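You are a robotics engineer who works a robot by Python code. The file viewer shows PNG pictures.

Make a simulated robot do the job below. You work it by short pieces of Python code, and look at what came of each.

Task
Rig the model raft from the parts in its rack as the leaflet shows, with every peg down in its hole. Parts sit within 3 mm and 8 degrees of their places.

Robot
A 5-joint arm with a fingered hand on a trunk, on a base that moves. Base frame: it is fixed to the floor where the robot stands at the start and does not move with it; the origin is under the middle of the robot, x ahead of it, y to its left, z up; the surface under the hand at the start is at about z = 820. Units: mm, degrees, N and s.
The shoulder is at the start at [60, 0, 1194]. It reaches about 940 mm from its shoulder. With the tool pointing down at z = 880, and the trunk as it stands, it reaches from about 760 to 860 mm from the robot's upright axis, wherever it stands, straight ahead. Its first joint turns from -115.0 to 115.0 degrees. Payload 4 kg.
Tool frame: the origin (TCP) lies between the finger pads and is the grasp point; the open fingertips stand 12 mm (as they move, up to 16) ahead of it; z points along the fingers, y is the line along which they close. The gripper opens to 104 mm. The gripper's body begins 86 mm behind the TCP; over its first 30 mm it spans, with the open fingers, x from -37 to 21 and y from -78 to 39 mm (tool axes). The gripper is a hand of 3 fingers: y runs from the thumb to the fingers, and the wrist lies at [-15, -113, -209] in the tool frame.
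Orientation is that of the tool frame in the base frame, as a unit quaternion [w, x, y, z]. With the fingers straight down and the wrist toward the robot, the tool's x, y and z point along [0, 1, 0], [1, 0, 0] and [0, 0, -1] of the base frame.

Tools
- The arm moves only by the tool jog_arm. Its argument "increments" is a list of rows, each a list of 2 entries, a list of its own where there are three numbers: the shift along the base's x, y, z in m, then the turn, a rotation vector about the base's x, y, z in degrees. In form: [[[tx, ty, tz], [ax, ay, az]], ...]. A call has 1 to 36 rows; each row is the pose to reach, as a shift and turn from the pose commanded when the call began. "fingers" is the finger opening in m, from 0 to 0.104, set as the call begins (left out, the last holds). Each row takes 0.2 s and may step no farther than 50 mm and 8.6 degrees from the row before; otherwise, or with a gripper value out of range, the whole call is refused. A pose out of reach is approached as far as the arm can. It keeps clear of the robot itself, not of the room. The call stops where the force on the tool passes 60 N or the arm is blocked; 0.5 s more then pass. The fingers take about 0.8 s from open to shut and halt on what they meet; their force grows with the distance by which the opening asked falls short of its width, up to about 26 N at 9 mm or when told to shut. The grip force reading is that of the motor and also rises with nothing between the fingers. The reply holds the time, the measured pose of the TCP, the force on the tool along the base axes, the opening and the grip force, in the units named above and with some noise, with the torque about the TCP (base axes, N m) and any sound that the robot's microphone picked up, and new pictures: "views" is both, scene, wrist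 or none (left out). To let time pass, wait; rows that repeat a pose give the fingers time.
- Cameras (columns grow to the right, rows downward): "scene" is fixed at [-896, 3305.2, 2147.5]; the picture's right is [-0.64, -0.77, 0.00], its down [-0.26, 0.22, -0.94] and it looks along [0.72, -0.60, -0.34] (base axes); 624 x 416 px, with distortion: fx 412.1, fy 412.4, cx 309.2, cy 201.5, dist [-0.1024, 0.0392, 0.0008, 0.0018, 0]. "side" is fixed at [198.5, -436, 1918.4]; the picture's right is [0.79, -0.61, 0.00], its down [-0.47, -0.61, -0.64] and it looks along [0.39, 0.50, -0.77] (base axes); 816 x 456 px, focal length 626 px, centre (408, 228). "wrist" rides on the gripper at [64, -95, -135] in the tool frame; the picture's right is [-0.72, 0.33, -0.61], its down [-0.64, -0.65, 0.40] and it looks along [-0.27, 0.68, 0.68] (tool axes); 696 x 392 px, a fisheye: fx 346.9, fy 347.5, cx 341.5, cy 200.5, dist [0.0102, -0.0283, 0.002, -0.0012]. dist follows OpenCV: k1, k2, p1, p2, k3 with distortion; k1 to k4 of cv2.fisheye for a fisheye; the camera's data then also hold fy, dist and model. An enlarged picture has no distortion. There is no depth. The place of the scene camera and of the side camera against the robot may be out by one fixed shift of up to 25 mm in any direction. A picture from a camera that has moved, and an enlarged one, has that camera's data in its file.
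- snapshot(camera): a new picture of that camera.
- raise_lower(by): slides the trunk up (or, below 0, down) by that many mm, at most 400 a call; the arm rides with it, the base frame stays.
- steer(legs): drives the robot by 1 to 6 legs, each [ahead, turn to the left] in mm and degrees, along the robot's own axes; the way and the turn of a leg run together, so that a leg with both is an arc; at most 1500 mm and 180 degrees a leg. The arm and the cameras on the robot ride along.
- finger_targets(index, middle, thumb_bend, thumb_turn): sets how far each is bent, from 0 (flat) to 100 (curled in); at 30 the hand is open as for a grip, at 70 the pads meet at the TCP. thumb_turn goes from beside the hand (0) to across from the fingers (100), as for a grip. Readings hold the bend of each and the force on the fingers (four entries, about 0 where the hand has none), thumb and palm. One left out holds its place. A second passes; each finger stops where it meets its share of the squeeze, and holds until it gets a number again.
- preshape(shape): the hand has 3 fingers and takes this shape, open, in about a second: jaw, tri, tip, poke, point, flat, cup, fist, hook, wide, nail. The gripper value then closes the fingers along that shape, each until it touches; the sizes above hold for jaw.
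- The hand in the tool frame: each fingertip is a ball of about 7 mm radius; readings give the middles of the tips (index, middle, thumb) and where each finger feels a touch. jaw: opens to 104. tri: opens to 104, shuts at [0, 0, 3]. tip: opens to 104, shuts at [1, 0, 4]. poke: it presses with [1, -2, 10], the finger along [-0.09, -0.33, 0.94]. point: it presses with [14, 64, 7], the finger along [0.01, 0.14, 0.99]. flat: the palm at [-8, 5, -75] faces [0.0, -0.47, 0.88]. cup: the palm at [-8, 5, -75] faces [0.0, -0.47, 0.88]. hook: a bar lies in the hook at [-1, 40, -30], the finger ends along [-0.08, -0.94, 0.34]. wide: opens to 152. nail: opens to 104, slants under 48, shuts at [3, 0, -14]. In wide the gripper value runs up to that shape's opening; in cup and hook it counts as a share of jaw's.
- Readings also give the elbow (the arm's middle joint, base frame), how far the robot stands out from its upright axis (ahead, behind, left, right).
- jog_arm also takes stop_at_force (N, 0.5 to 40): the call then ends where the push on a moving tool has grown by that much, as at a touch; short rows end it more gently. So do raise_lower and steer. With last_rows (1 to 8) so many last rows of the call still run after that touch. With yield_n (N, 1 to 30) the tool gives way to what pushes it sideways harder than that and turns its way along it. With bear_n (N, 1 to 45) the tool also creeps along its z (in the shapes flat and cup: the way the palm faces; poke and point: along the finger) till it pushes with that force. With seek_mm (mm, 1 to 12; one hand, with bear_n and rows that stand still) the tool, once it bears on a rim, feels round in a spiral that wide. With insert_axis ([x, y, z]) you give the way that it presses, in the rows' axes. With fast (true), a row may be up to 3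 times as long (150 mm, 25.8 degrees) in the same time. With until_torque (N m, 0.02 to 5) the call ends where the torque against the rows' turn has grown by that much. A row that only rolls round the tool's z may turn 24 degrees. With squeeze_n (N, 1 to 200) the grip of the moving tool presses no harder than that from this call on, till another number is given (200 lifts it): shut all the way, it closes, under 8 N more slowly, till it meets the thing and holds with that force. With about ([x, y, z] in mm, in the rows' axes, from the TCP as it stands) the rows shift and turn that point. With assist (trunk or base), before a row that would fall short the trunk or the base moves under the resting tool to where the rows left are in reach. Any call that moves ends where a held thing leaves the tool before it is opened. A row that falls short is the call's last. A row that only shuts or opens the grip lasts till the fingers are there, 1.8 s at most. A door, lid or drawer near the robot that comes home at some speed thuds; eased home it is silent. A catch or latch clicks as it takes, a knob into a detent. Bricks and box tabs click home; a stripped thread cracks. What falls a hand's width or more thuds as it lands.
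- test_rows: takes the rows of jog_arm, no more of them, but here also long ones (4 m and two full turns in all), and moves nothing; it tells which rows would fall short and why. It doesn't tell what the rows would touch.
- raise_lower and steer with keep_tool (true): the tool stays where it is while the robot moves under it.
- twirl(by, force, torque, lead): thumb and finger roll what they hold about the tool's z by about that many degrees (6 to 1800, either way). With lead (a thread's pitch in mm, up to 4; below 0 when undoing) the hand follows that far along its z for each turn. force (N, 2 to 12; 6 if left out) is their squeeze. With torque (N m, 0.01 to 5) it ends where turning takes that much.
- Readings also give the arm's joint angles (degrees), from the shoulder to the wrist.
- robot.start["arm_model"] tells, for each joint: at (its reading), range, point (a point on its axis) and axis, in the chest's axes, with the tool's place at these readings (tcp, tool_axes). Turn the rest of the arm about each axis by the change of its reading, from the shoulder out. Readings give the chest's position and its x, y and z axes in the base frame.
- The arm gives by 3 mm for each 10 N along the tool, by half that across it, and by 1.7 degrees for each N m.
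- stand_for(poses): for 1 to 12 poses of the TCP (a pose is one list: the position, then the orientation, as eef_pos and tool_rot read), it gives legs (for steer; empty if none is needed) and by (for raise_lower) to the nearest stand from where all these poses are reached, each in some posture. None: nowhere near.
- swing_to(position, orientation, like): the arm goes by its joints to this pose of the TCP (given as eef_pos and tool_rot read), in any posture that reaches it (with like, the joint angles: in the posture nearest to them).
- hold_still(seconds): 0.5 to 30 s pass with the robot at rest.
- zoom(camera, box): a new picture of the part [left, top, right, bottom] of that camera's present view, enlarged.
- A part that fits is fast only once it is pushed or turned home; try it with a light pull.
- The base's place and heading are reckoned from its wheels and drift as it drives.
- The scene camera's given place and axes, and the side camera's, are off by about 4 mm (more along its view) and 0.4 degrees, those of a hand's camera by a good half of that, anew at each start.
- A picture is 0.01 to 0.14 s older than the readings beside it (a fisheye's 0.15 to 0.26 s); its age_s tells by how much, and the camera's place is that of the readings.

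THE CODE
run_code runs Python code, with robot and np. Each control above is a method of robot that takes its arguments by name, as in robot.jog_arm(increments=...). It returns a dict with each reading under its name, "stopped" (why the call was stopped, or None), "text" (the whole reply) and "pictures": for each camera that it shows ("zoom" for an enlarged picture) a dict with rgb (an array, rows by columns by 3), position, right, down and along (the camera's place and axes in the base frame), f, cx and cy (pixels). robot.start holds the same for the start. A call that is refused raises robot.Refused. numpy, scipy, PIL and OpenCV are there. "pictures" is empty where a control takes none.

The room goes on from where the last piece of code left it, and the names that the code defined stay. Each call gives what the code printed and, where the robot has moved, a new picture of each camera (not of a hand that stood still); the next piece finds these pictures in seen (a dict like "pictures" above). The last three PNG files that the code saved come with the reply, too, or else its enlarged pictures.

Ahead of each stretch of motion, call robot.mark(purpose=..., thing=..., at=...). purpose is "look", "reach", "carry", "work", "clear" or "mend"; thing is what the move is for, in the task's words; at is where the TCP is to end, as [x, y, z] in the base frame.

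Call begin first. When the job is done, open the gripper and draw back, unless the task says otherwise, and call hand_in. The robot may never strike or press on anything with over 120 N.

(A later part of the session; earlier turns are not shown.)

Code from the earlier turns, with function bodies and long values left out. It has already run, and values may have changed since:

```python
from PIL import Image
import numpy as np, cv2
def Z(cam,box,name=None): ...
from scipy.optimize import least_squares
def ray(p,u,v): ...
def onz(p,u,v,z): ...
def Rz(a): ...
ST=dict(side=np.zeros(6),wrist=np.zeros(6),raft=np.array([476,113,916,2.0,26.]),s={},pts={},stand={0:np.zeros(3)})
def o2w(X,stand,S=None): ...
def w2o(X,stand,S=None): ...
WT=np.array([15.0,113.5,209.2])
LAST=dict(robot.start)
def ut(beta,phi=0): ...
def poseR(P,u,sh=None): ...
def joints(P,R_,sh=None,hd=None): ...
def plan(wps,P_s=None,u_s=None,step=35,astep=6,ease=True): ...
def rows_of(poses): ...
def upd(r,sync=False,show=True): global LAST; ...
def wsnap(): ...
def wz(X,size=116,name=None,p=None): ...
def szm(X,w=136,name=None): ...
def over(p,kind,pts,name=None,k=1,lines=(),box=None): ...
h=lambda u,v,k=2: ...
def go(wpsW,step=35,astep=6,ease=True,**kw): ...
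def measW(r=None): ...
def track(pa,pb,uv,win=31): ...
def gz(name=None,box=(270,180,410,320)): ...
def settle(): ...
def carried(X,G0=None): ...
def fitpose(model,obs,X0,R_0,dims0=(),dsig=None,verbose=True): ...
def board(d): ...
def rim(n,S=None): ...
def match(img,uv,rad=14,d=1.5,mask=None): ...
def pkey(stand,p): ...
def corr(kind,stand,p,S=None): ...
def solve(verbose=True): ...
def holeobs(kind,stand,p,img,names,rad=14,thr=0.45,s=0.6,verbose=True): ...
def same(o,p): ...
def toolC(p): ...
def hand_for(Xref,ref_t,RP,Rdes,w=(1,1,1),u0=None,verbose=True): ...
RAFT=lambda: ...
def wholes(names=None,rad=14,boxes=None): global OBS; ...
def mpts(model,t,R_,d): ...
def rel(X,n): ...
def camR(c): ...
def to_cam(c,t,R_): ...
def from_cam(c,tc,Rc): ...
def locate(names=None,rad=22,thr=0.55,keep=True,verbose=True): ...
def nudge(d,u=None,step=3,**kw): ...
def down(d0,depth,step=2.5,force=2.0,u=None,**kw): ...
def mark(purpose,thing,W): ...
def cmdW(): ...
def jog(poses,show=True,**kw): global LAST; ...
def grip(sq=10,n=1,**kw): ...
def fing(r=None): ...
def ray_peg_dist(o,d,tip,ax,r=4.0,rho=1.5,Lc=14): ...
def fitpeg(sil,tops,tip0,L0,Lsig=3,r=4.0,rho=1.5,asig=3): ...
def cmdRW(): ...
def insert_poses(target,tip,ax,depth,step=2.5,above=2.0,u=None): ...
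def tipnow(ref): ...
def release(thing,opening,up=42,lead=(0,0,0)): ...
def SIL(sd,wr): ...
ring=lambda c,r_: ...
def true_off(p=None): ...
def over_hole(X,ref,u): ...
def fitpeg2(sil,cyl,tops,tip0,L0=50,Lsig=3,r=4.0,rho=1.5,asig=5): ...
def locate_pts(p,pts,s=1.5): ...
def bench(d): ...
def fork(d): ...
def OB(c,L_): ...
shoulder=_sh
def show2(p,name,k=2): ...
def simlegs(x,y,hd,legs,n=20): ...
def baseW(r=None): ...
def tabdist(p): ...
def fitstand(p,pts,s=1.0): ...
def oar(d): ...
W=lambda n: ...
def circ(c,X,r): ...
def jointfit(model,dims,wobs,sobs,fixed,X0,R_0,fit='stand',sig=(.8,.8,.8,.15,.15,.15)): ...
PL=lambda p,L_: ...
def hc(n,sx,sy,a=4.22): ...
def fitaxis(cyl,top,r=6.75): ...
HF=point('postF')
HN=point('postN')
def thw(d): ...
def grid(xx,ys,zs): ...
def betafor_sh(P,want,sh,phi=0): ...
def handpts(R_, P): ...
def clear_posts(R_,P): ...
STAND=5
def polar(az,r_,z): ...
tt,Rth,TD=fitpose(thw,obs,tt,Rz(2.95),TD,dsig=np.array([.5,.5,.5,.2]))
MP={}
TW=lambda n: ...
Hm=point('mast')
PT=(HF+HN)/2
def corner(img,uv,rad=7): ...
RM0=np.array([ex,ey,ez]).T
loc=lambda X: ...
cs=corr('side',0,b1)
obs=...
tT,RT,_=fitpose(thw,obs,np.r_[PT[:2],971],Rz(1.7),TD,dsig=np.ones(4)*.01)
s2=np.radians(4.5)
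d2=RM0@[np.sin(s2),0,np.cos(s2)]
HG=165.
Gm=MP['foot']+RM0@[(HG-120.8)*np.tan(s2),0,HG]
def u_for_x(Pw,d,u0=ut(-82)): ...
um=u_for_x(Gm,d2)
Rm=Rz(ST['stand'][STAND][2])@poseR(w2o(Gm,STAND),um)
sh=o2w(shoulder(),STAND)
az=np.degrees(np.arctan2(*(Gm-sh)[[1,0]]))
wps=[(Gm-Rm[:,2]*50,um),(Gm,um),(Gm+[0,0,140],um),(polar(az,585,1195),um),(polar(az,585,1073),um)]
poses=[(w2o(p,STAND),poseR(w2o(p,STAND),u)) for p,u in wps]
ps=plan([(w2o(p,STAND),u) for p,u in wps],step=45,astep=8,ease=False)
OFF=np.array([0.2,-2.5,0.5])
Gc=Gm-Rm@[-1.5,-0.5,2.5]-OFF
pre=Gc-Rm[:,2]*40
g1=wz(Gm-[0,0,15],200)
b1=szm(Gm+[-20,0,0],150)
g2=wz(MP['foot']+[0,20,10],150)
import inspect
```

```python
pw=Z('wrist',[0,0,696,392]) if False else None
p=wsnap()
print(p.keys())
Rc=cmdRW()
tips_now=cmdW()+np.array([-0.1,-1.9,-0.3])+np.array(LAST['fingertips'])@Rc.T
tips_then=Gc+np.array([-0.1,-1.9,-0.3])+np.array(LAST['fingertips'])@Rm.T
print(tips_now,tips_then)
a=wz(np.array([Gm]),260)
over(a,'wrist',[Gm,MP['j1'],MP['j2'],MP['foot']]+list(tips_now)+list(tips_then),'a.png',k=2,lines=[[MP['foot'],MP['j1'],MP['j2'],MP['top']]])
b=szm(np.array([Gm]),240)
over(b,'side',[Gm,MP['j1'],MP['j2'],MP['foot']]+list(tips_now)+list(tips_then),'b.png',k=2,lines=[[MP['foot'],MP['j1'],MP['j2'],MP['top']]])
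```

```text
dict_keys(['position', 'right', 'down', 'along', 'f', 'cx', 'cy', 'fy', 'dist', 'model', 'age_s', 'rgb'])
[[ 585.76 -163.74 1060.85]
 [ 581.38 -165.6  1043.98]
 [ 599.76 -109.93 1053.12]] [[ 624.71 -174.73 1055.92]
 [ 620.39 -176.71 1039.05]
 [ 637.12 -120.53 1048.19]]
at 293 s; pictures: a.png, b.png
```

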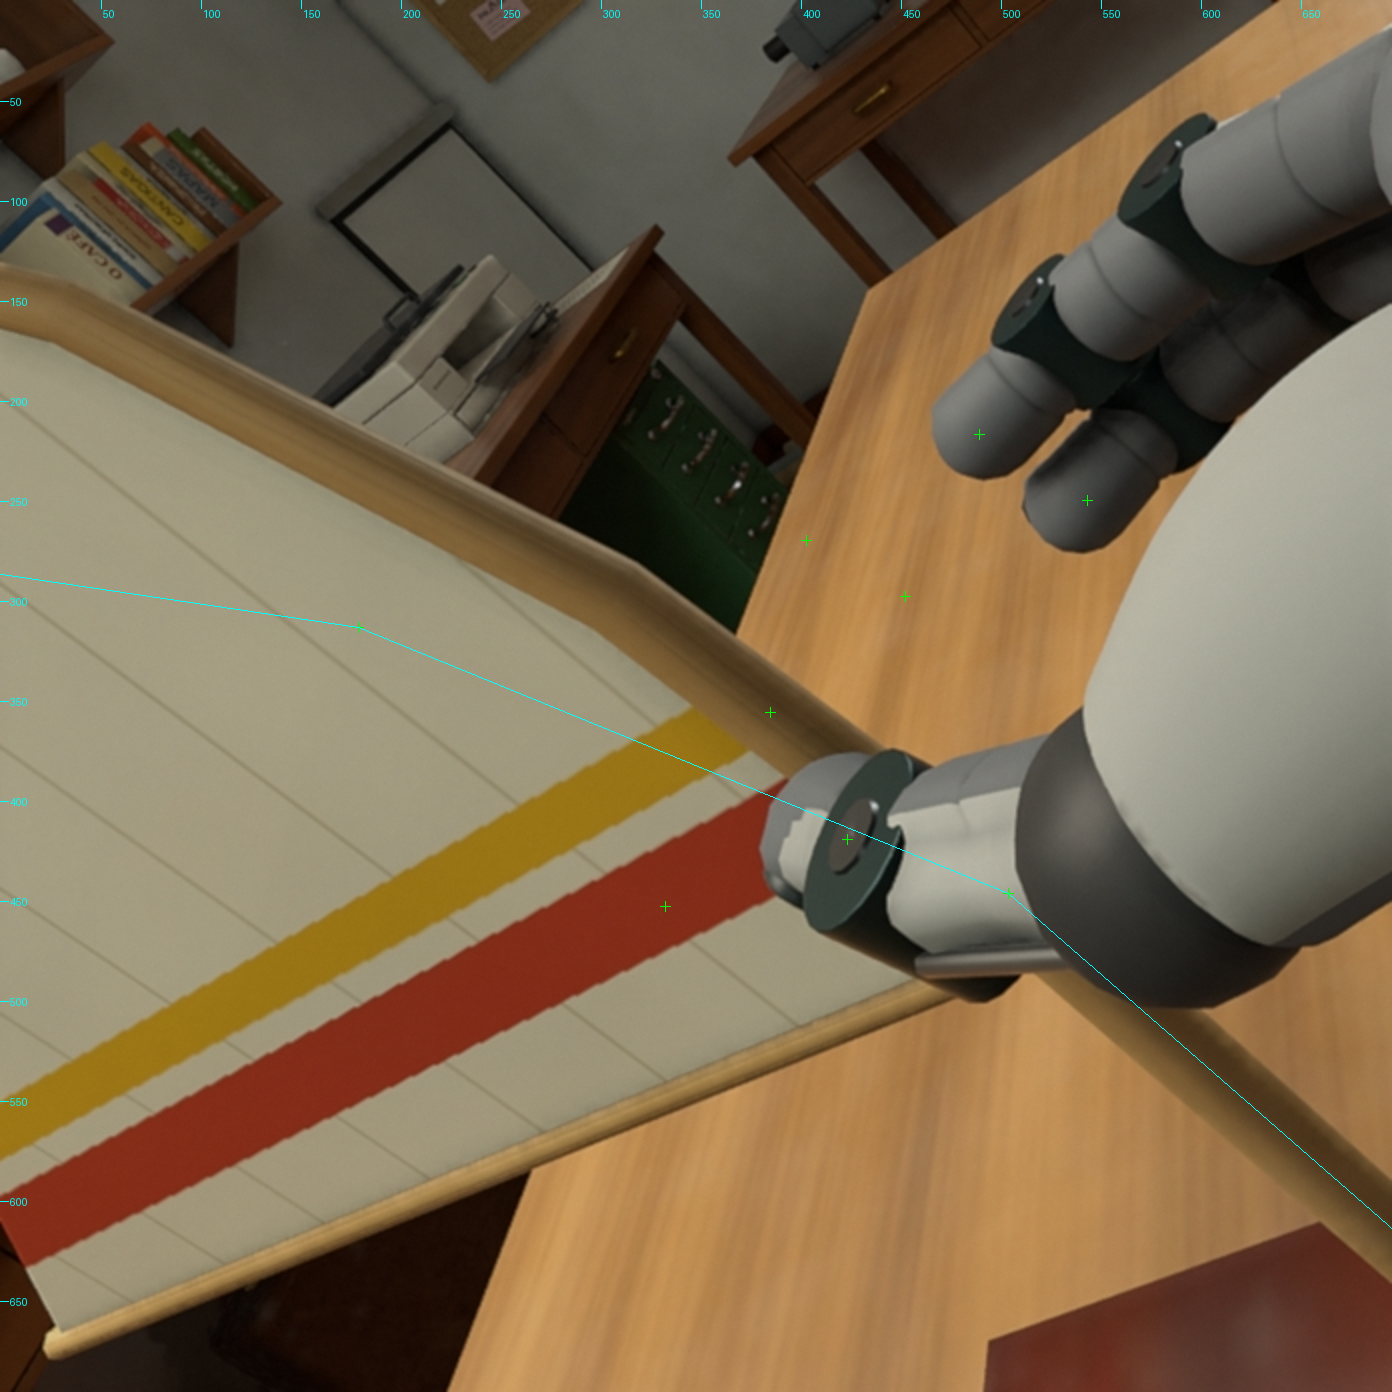

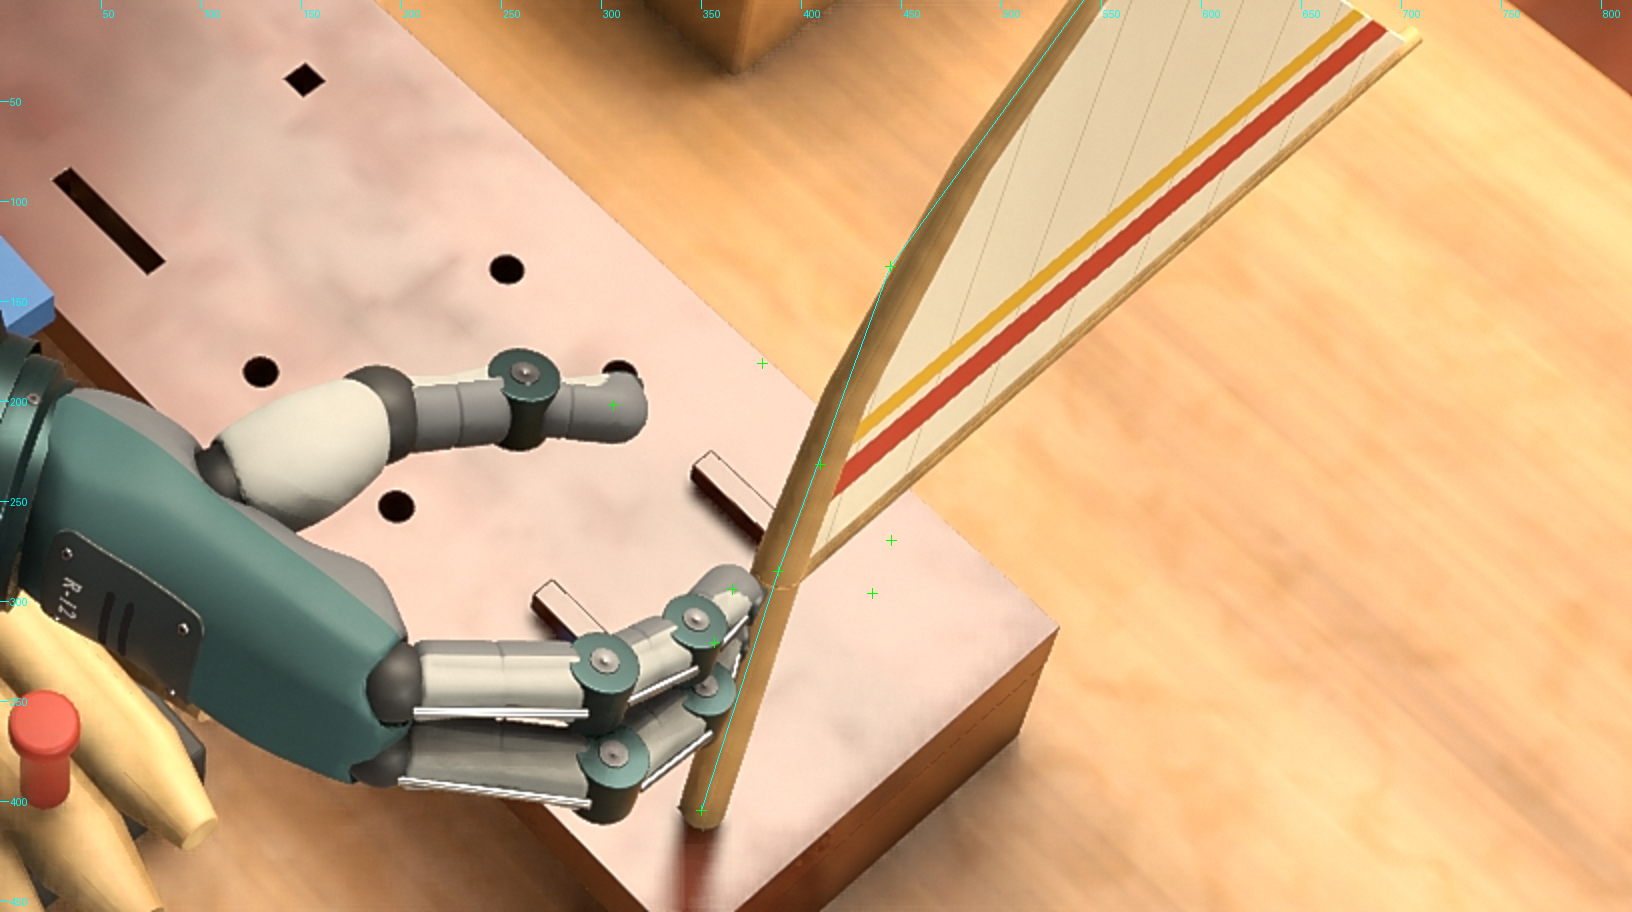

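```python
OFF=np.array([0.0,-1.9,0.0])
Gc=Gm-Rm@np.array([-1.5,-0.5,2.5])-OFF
mark('reach','mast',Gc)
r=go([(Gc,um)],step=12,fingers=0.028)
settle()
p=wsnap()
g2=Z('wrist',[400,232,560,392]) if False else None
a=wz(np.array([Gm]),200)
b=szm(np.array([Gm]),160)
tips=cmdW()+OFF+np.array(LAST['fingertips'])@cmdRW().T
over(a,'wrist',[Gm,MP['j1']]+list(tips),'a.png',k=2)
over(b,'side',[Gm,MP['j1']]+list(tips),'b.png',k=2)
print(LAST['fingertips'],measW()[0]-cmdW())
```

```text
t 294.6 stop None P [ 612.7 -155.6 1049.6] dP [-1.27 -0.55 -0.89] dR [-0.02  0.28 -0.03] yaw -106.6 F [-0.9, 0.5, -0.6] open 25.6 grip 0.1 ff [0.0, 0.0, 0.0, 0.0, 0.1, 0.1]
[[6.7, 20.1, 4.4], [-11.0, 21.2, 3.8], [0.2, -22.8, 2.9]] [-1.46 -0.67 -0.99]
at 295 s; pictures: scene, wrist, side, a.png, b.png
```

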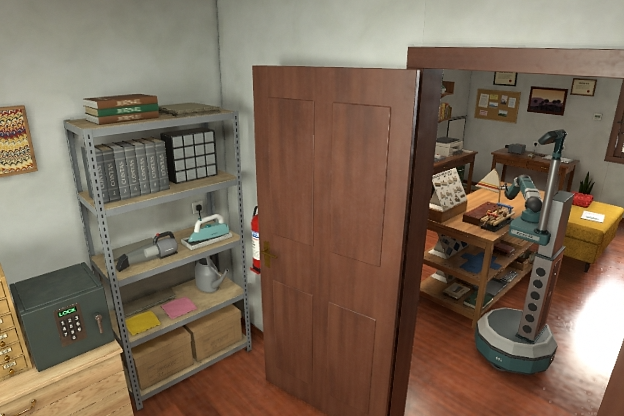

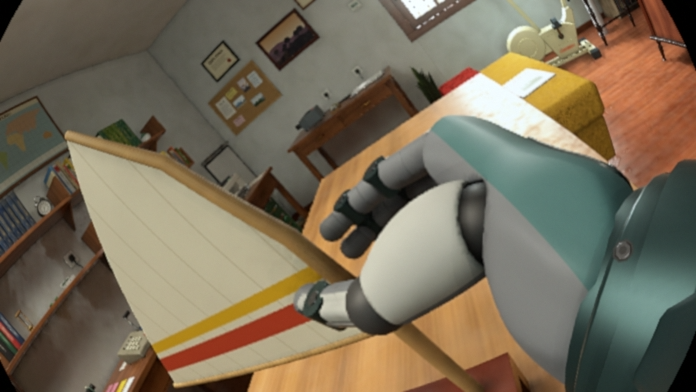

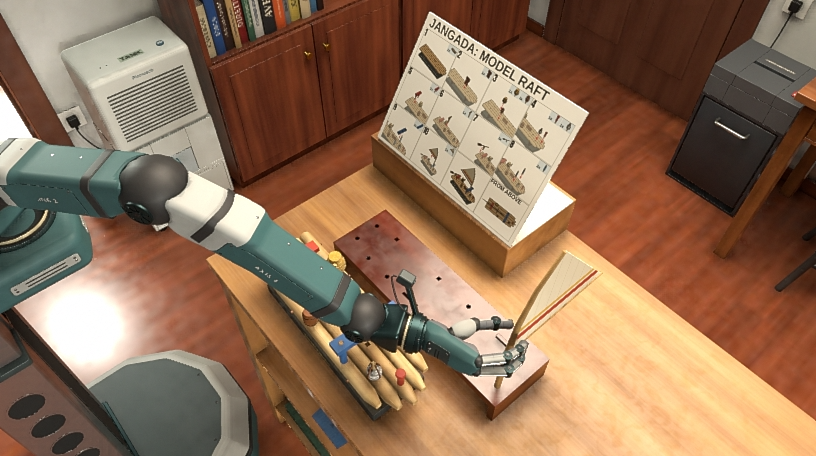

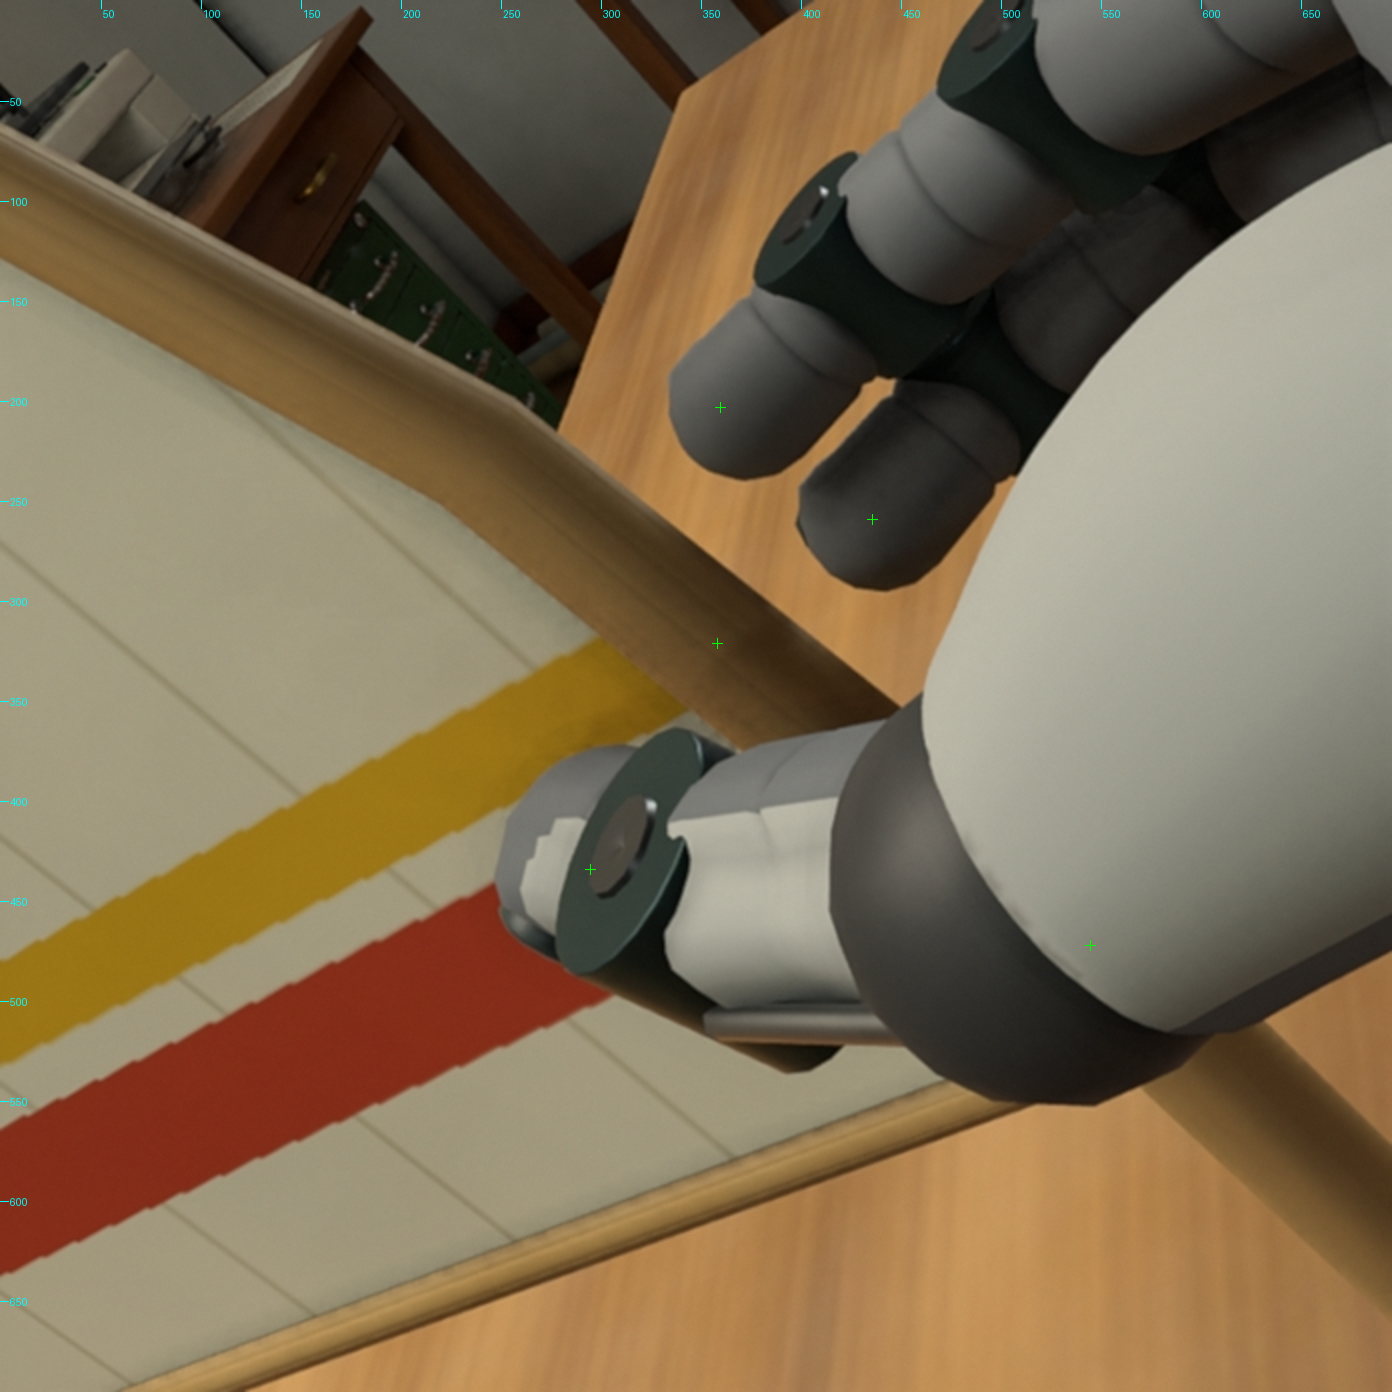

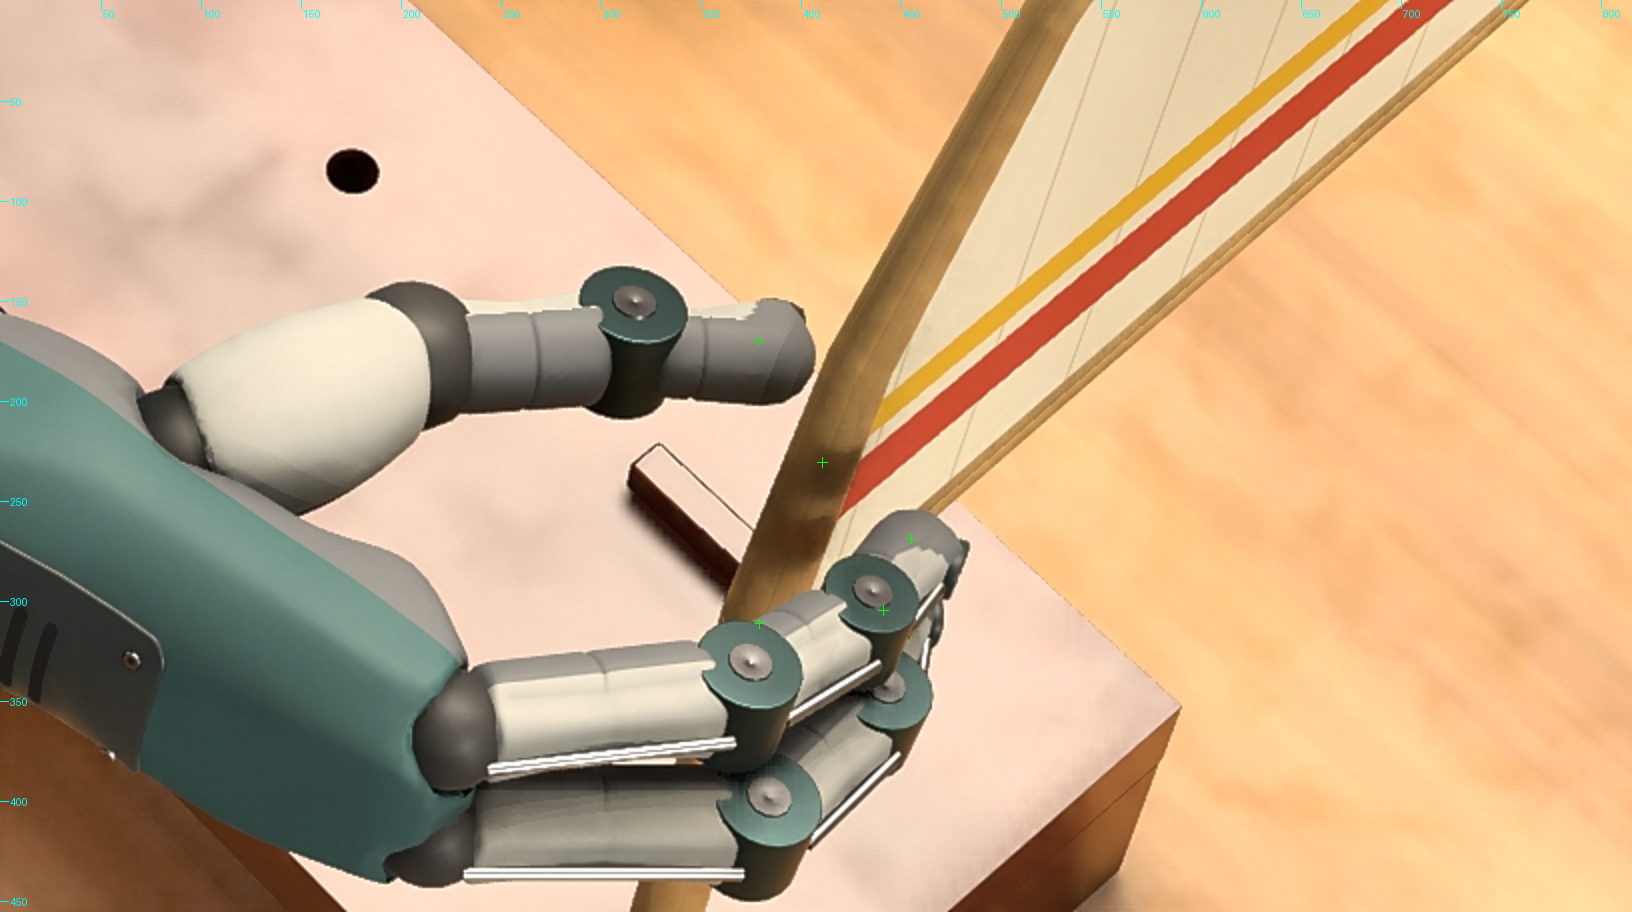

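```python
m0w=wsnap()
m0s=robot.snapshot(camera='side')['pictures']['side']
m0a=Z('wrist',[40,100,240,300]); m0b=Z('wrist',[130,276,246,392]); m0c=Z('wrist',[420,276,536,392]); m0d=Z('wrist',[30,90,146,206])
r=grip(16)
settle()
print(LAST['fingertips'],LAST['finger forces'],LAST['mean force'],LAST.get('touch'))
print(LAST['text'])
a=wz(np.array([Gm]),200)
b=szm(np.array([Gm]),160)
tips=cmdW()+OFF+np.array(LAST['fingertips'])@cmdRW().T
over(a,'wrist',[Gm,MP['j1']]+list(tips),'a.png',k=2)
over(b,'side',[Gm,MP['j1']]+list(tips),'b.png',k=2)
```

```text
t 296.4 stop None P [ 612.6 -155.7 1049.6] dP [-1.37 -0.65 -0.89] dR [-0.02  0.28 -0.03] yaw -106.6 F [-0.1, -0.3, 0.4] open 5.6 grip 16.4 ff [10.0, 5.7, 0.1, 0.1, 15.9, 0.0]
[[5.6, 8.9, 4.2], [-12.1, 8.6, 3.9], [-0.7, -11.3, 3.4]] [10.0, 5.9, 0.0, 0.1, 15.9, 0.1] [0.27, -0.07, 0.11] [[6.9, 4.8, 2.8], [-11.8, 4.1, 2.8], [0.4, -6.6, 2.2]]
time: 296.9
eef_pos: [612.5, -155.7, 1049.6]
tool_rot: [0.112, 0.745, -0.095, 0.651]
contact_force: [0.1, 0.9, 0.9]
mean force: [0.27, -0.07, 0.11]
ft_torque: [0.0, -0.06, 0.01]
opening: 5.3
grasp_force: 15.8
shape: jaw
bend: [69.0, 68.0, 67.0, 100.0]
finger forces: [10.0, 5.9, 0.0, 0.1, 15.9, 0.1]
fingertips: [[5.6, 8.9, 4.2], [-12.1, 8.6, 3.9], [-0.7, -11.3, 3.4]]
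touch: [[6.9, 4.8, 2.8], [-11.8, 4.1, 2.8], [0.4, -6.6, 2.2]]
joint angles: [57.1, 71.7, 0.0, 60.1, 0.0, -37.5, 83.7]
elbow: [275.7, 249.8, 1262.5]
trunk travel left (down, up): [-707.0, 283.0]
robot x, y, heading: [20.8, 513.4, 3.0]
stands out: [576.0, 286.0, 326.0, 740.0]
chest position: [19.4, 515.0, 1194.0]
chest axes: [[0.9986, 0.053, 0.0], [-0.053, 0.9986, 0.0001], [0.0, -0.0001, 1.0]]
at 297 s; pictures: scene, wrist, side, a.png, b.png
```

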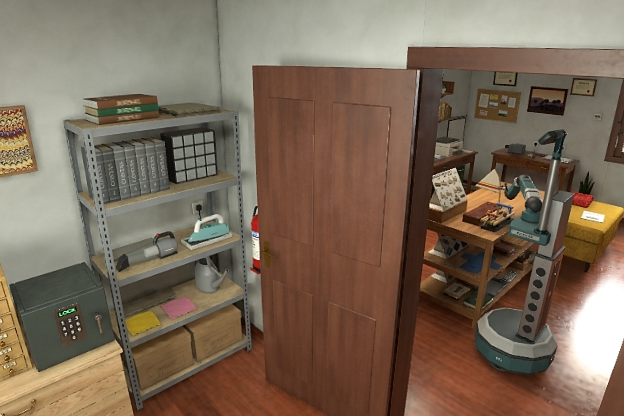

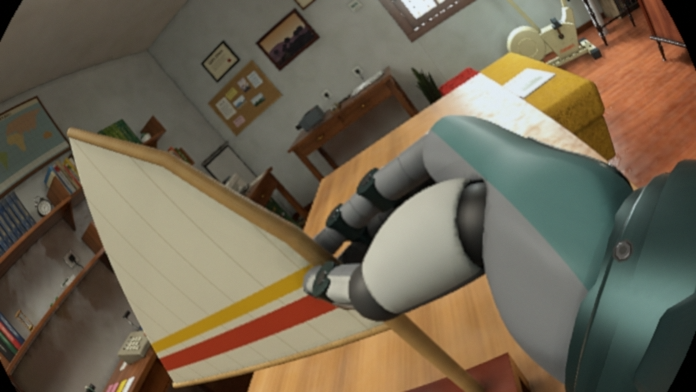

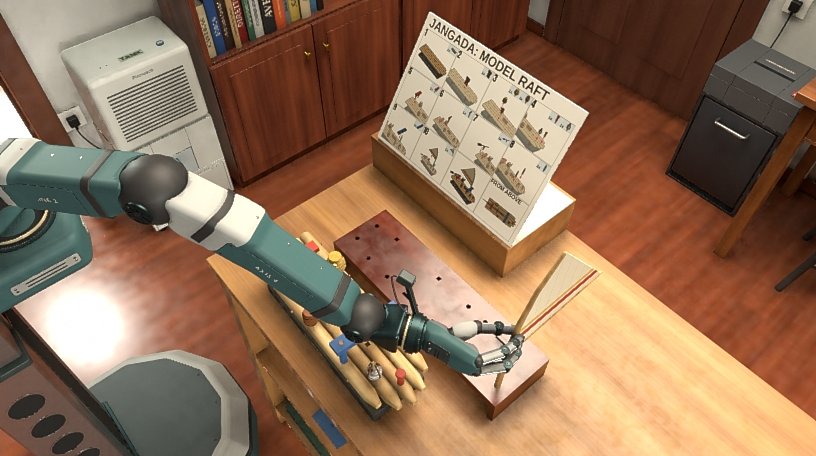

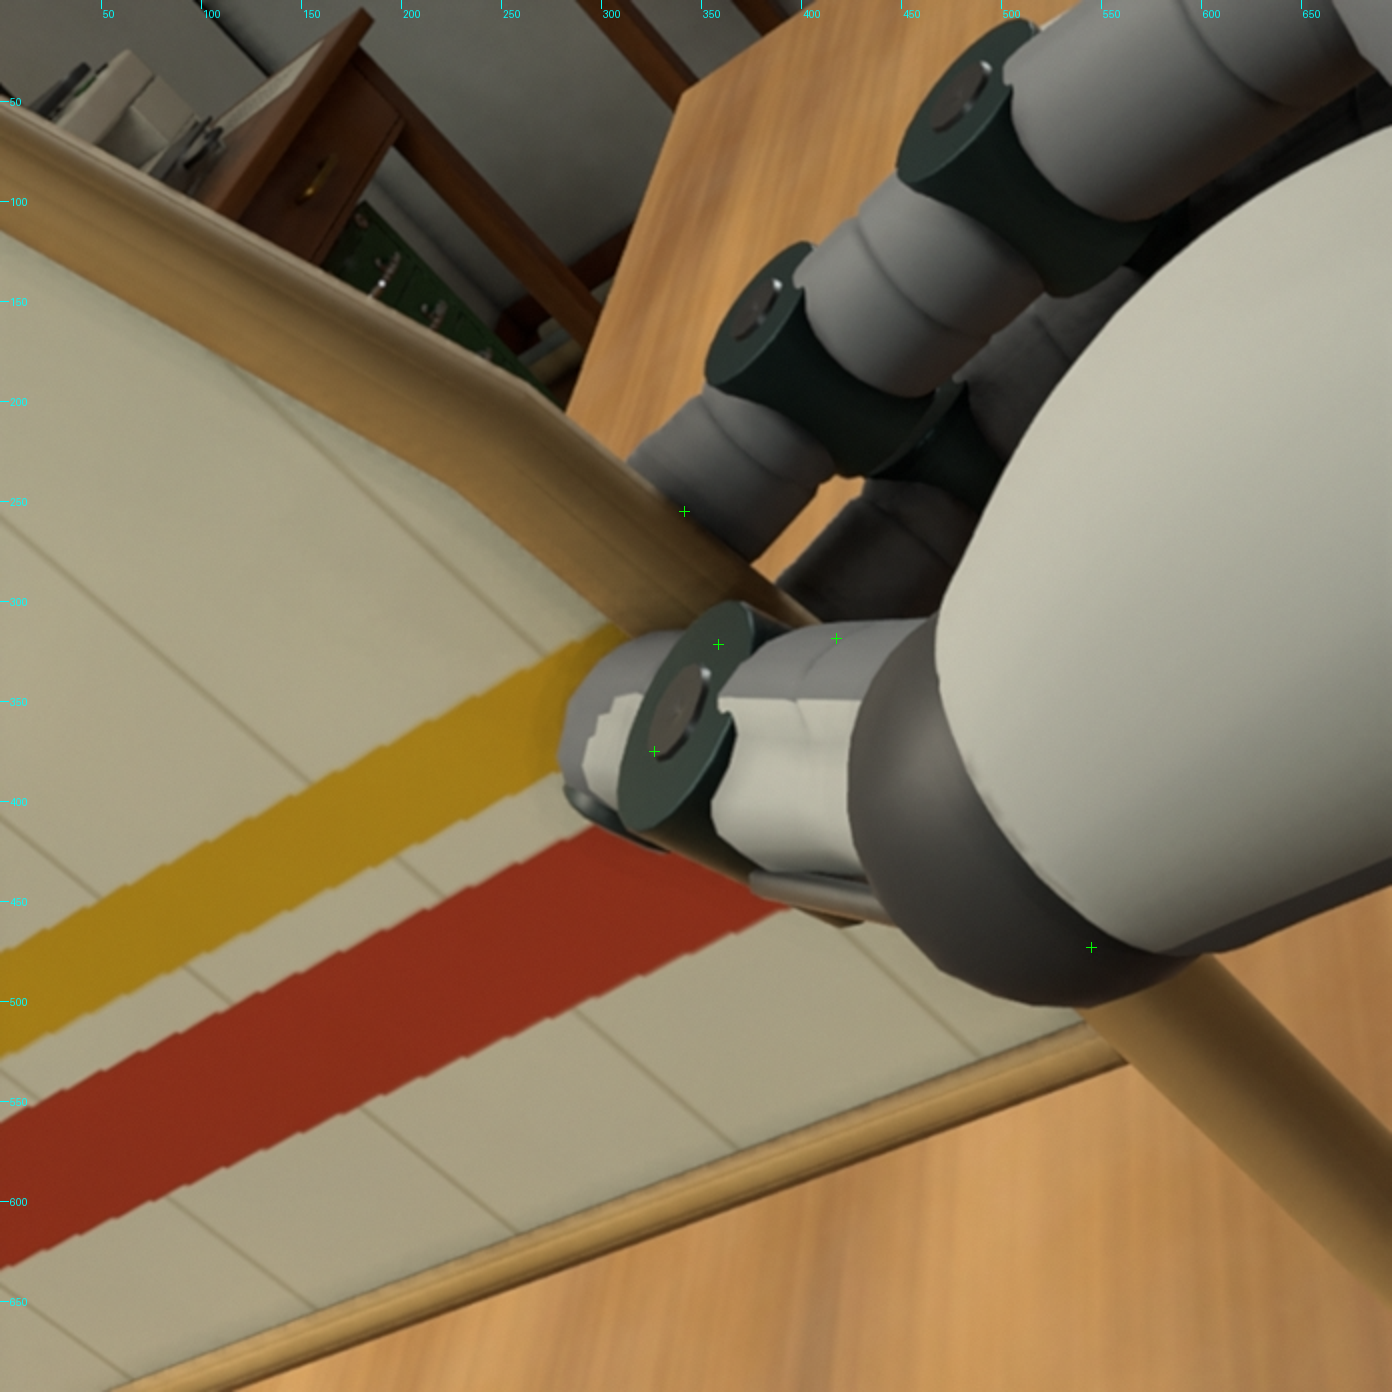

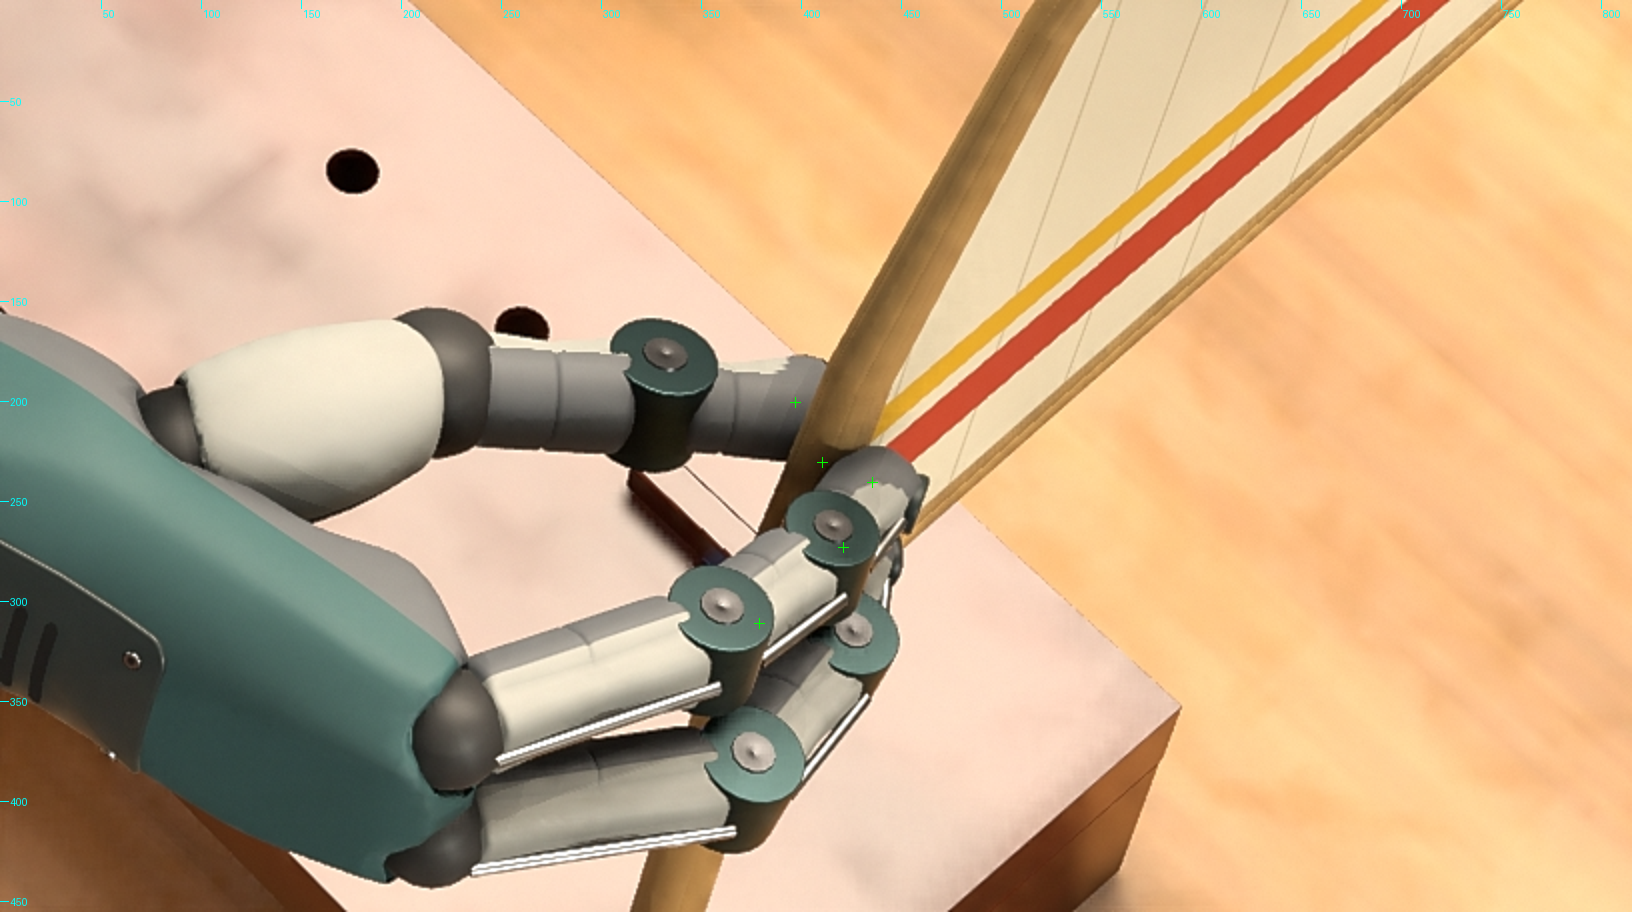

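```python
mark('carry','mast',[Hm[0],Hm[1],908.2+165])
P0=cmdW()
r=go([(P0+[0,0,27],um)],step=5,ease=False,stop_at_force=4)
settle()
print(LAST['fingertips'],LAST['finger forces'],LAST['mean force'],LAST.get('touch'))
m1w=wsnap()
m1c=Z('wrist',[420,276,536,392],'c.png')
m1s=szm(np.array([MP['foot']+[0,0,20]]),136)
show2(m1s,'b.png');show2(m1c,'c.png')
```

```text
t 299.3 stop None P [ 614.4 -155.2 1077.4] dP [ 0.43 -0.15 -0.09] dR [-0.01  0.29  0.13] yaw -106.5 F [-0.9, 0.2, -0.2] open 5.3 grip 16.2 ff [10.4, 5.6, 0.1, 0.0, 16.1, 0.1]
[[5.6, 8.9, 4.2], [-12.1, 8.6, 3.9], [-0.7, -11.3, 3.4]] [10.4, 5.5, 0.0, 0.1, 15.9, 0.0] [-0.17, -0.04, -0.44] [[6.6, 4.4, 3.3], [-11.8, 4.9, 1.9], [0.3, -5.8, 1.7]]
at 300 s; pictures: scene, wrist, side, b.png, c.png
```

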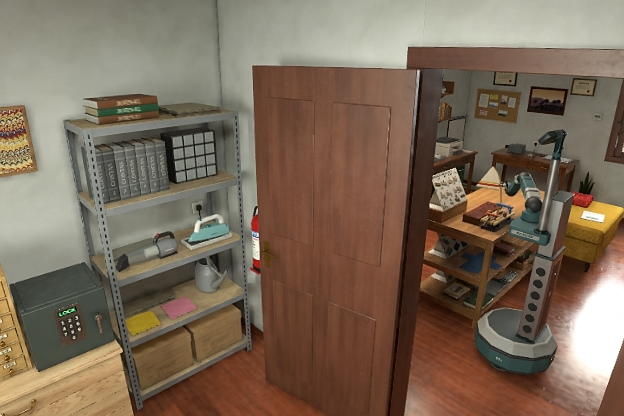

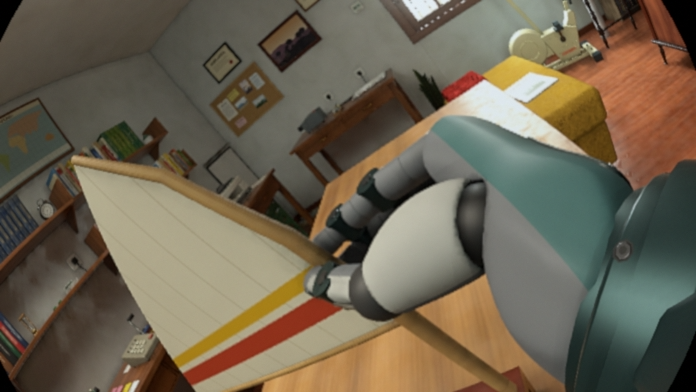

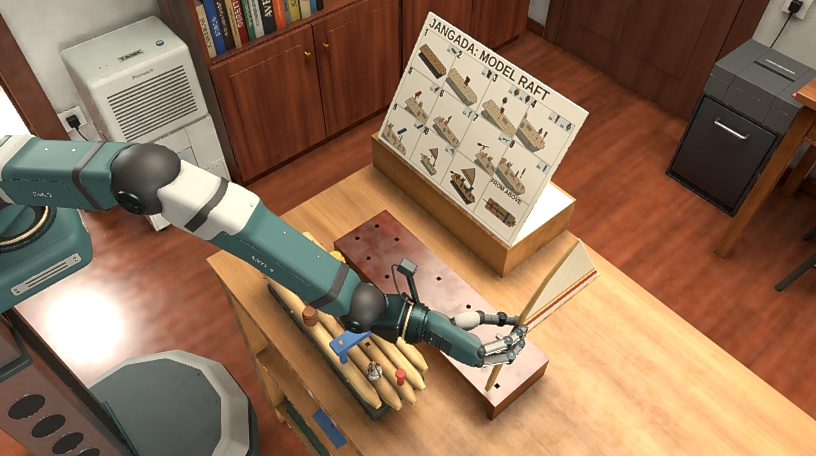

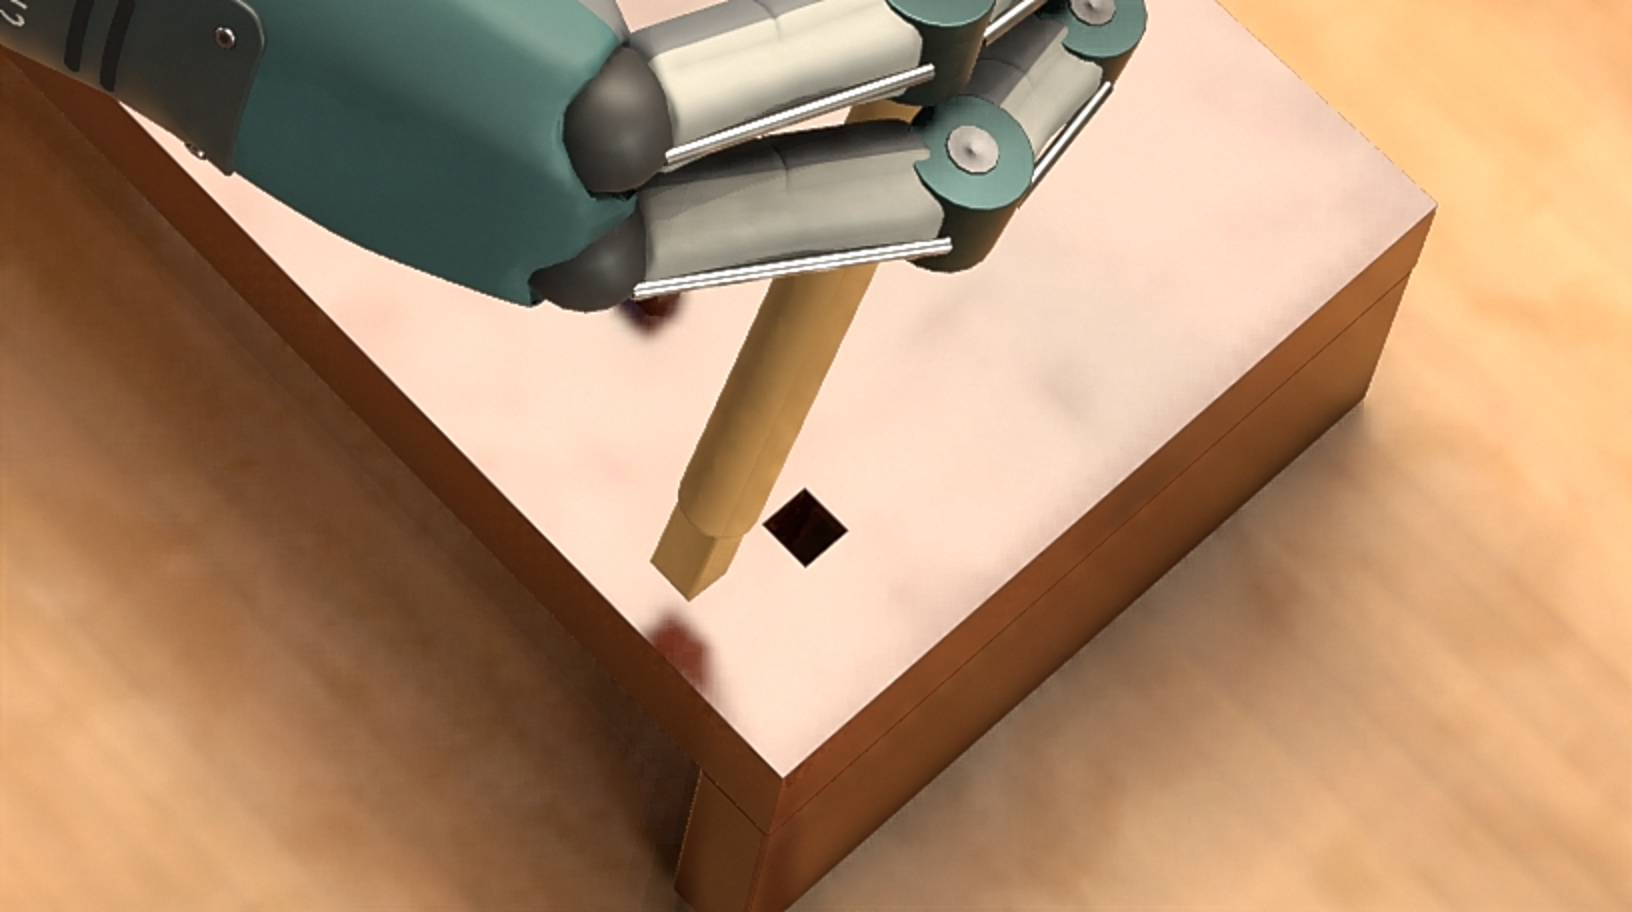

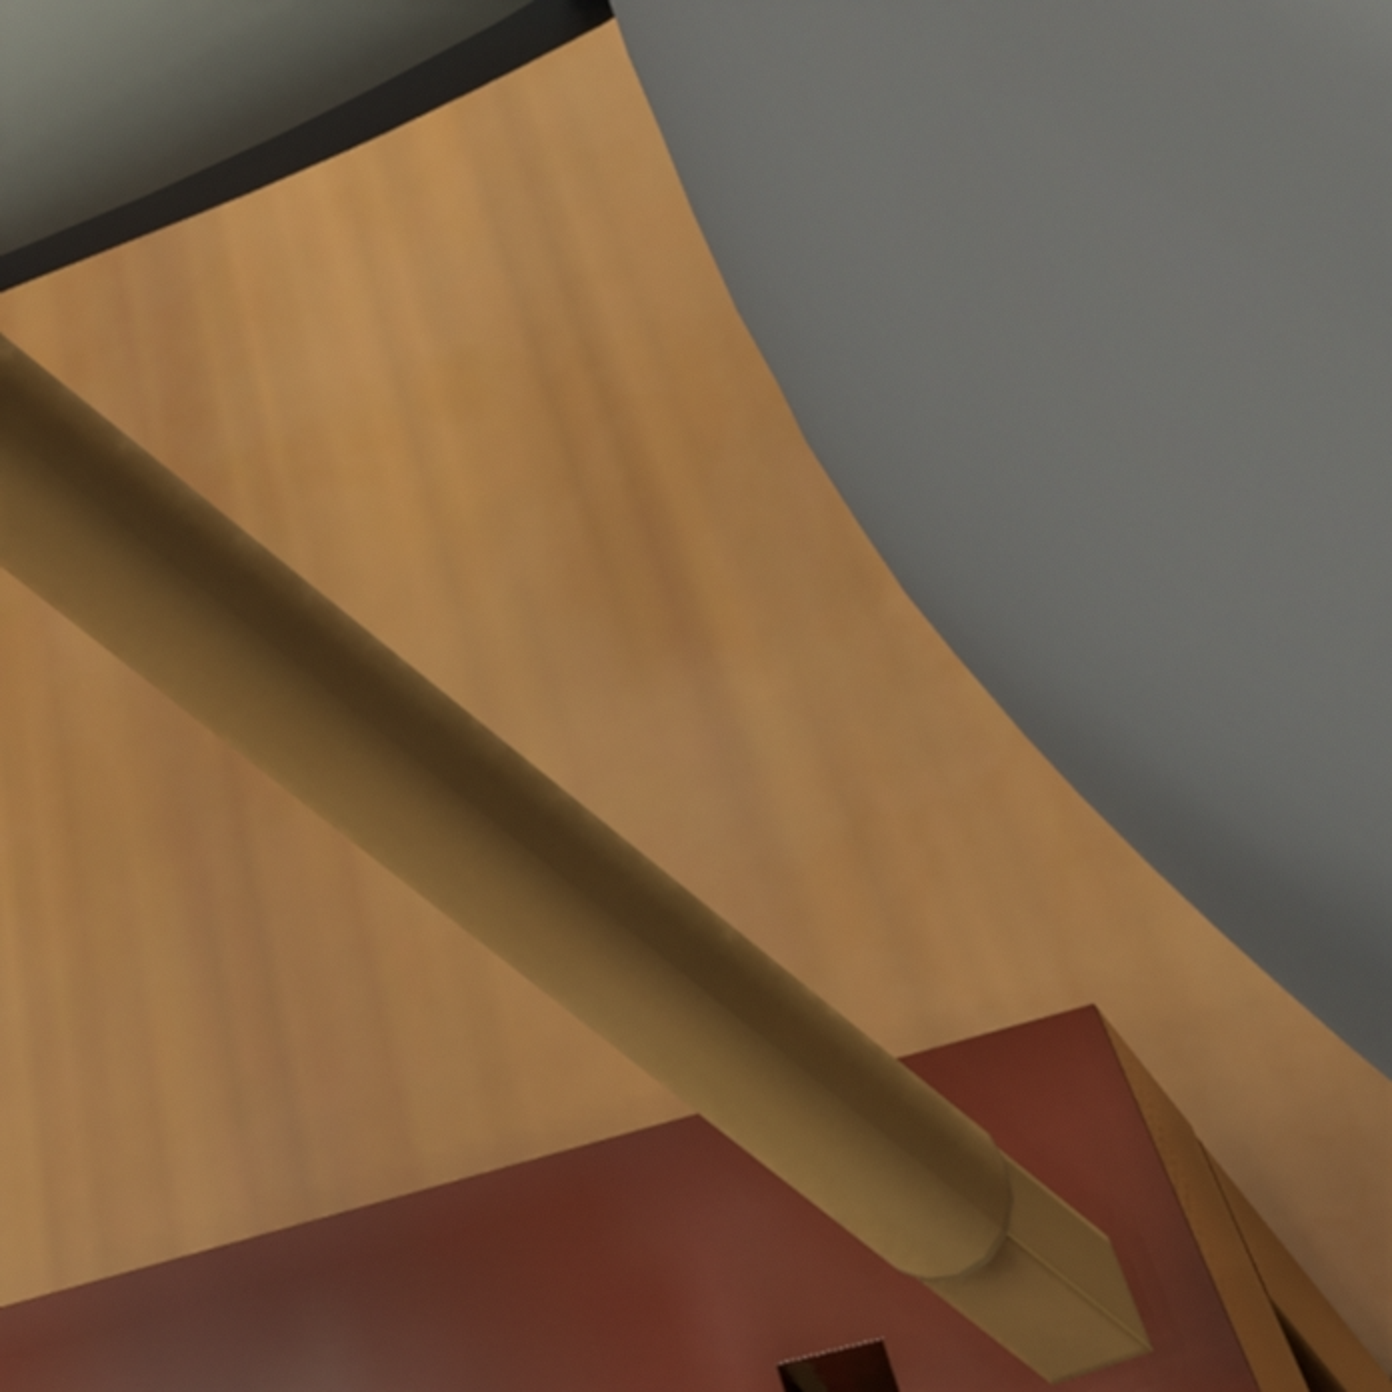

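```python
m1d=Z('wrist',[30,110,146,226]);t1=LAST['time']
upd(robot.hold_still(seconds=1.0))
print(LAST['fingertips'],LAST['finger forces'],LAST['mean force'],LAST.get('touch'),LAST['ft_torque'])
m2d=Z('wrist',[30,110,146,226]);m2c=Z('wrist',[420,276,536,392])
im=np.vstack([np.hstack([m1d['rgb'],m2d['rgb']]),np.hstack([m1c['rgb'],m2c['rgb']])]);Image.fromarray(im).save('a.png')
```

```text
t 300.8 stop None P [ 614.4 -155.4 1077.1] dP [ 0.43 -0.35 -0.39] dR [-0.01  0.29  0.13] yaw -106.5 F [-0.1, -0.3, -0.6] open 5.3 grip 16.2 ff [10.3, 5.5, 0.0, 0.0, 16.0, 0.0]
[[5.6, 8.9, 4.2], [-12.1, 8.6, 3.9], [-0.7, -11.3, 3.4]] [10.3, 5.5, 0.0, 0.0, 16.0, 0.0] [0.05, 0.0, -0.68] [[5.6, 5.7, 3.5], [-12.0, 4.8, 1.6], [-0.7, -6.3, 1.3]] [0.03, 0.02, 0.0]
at 301 s; pictures: scene, wrist, side, a.png
```

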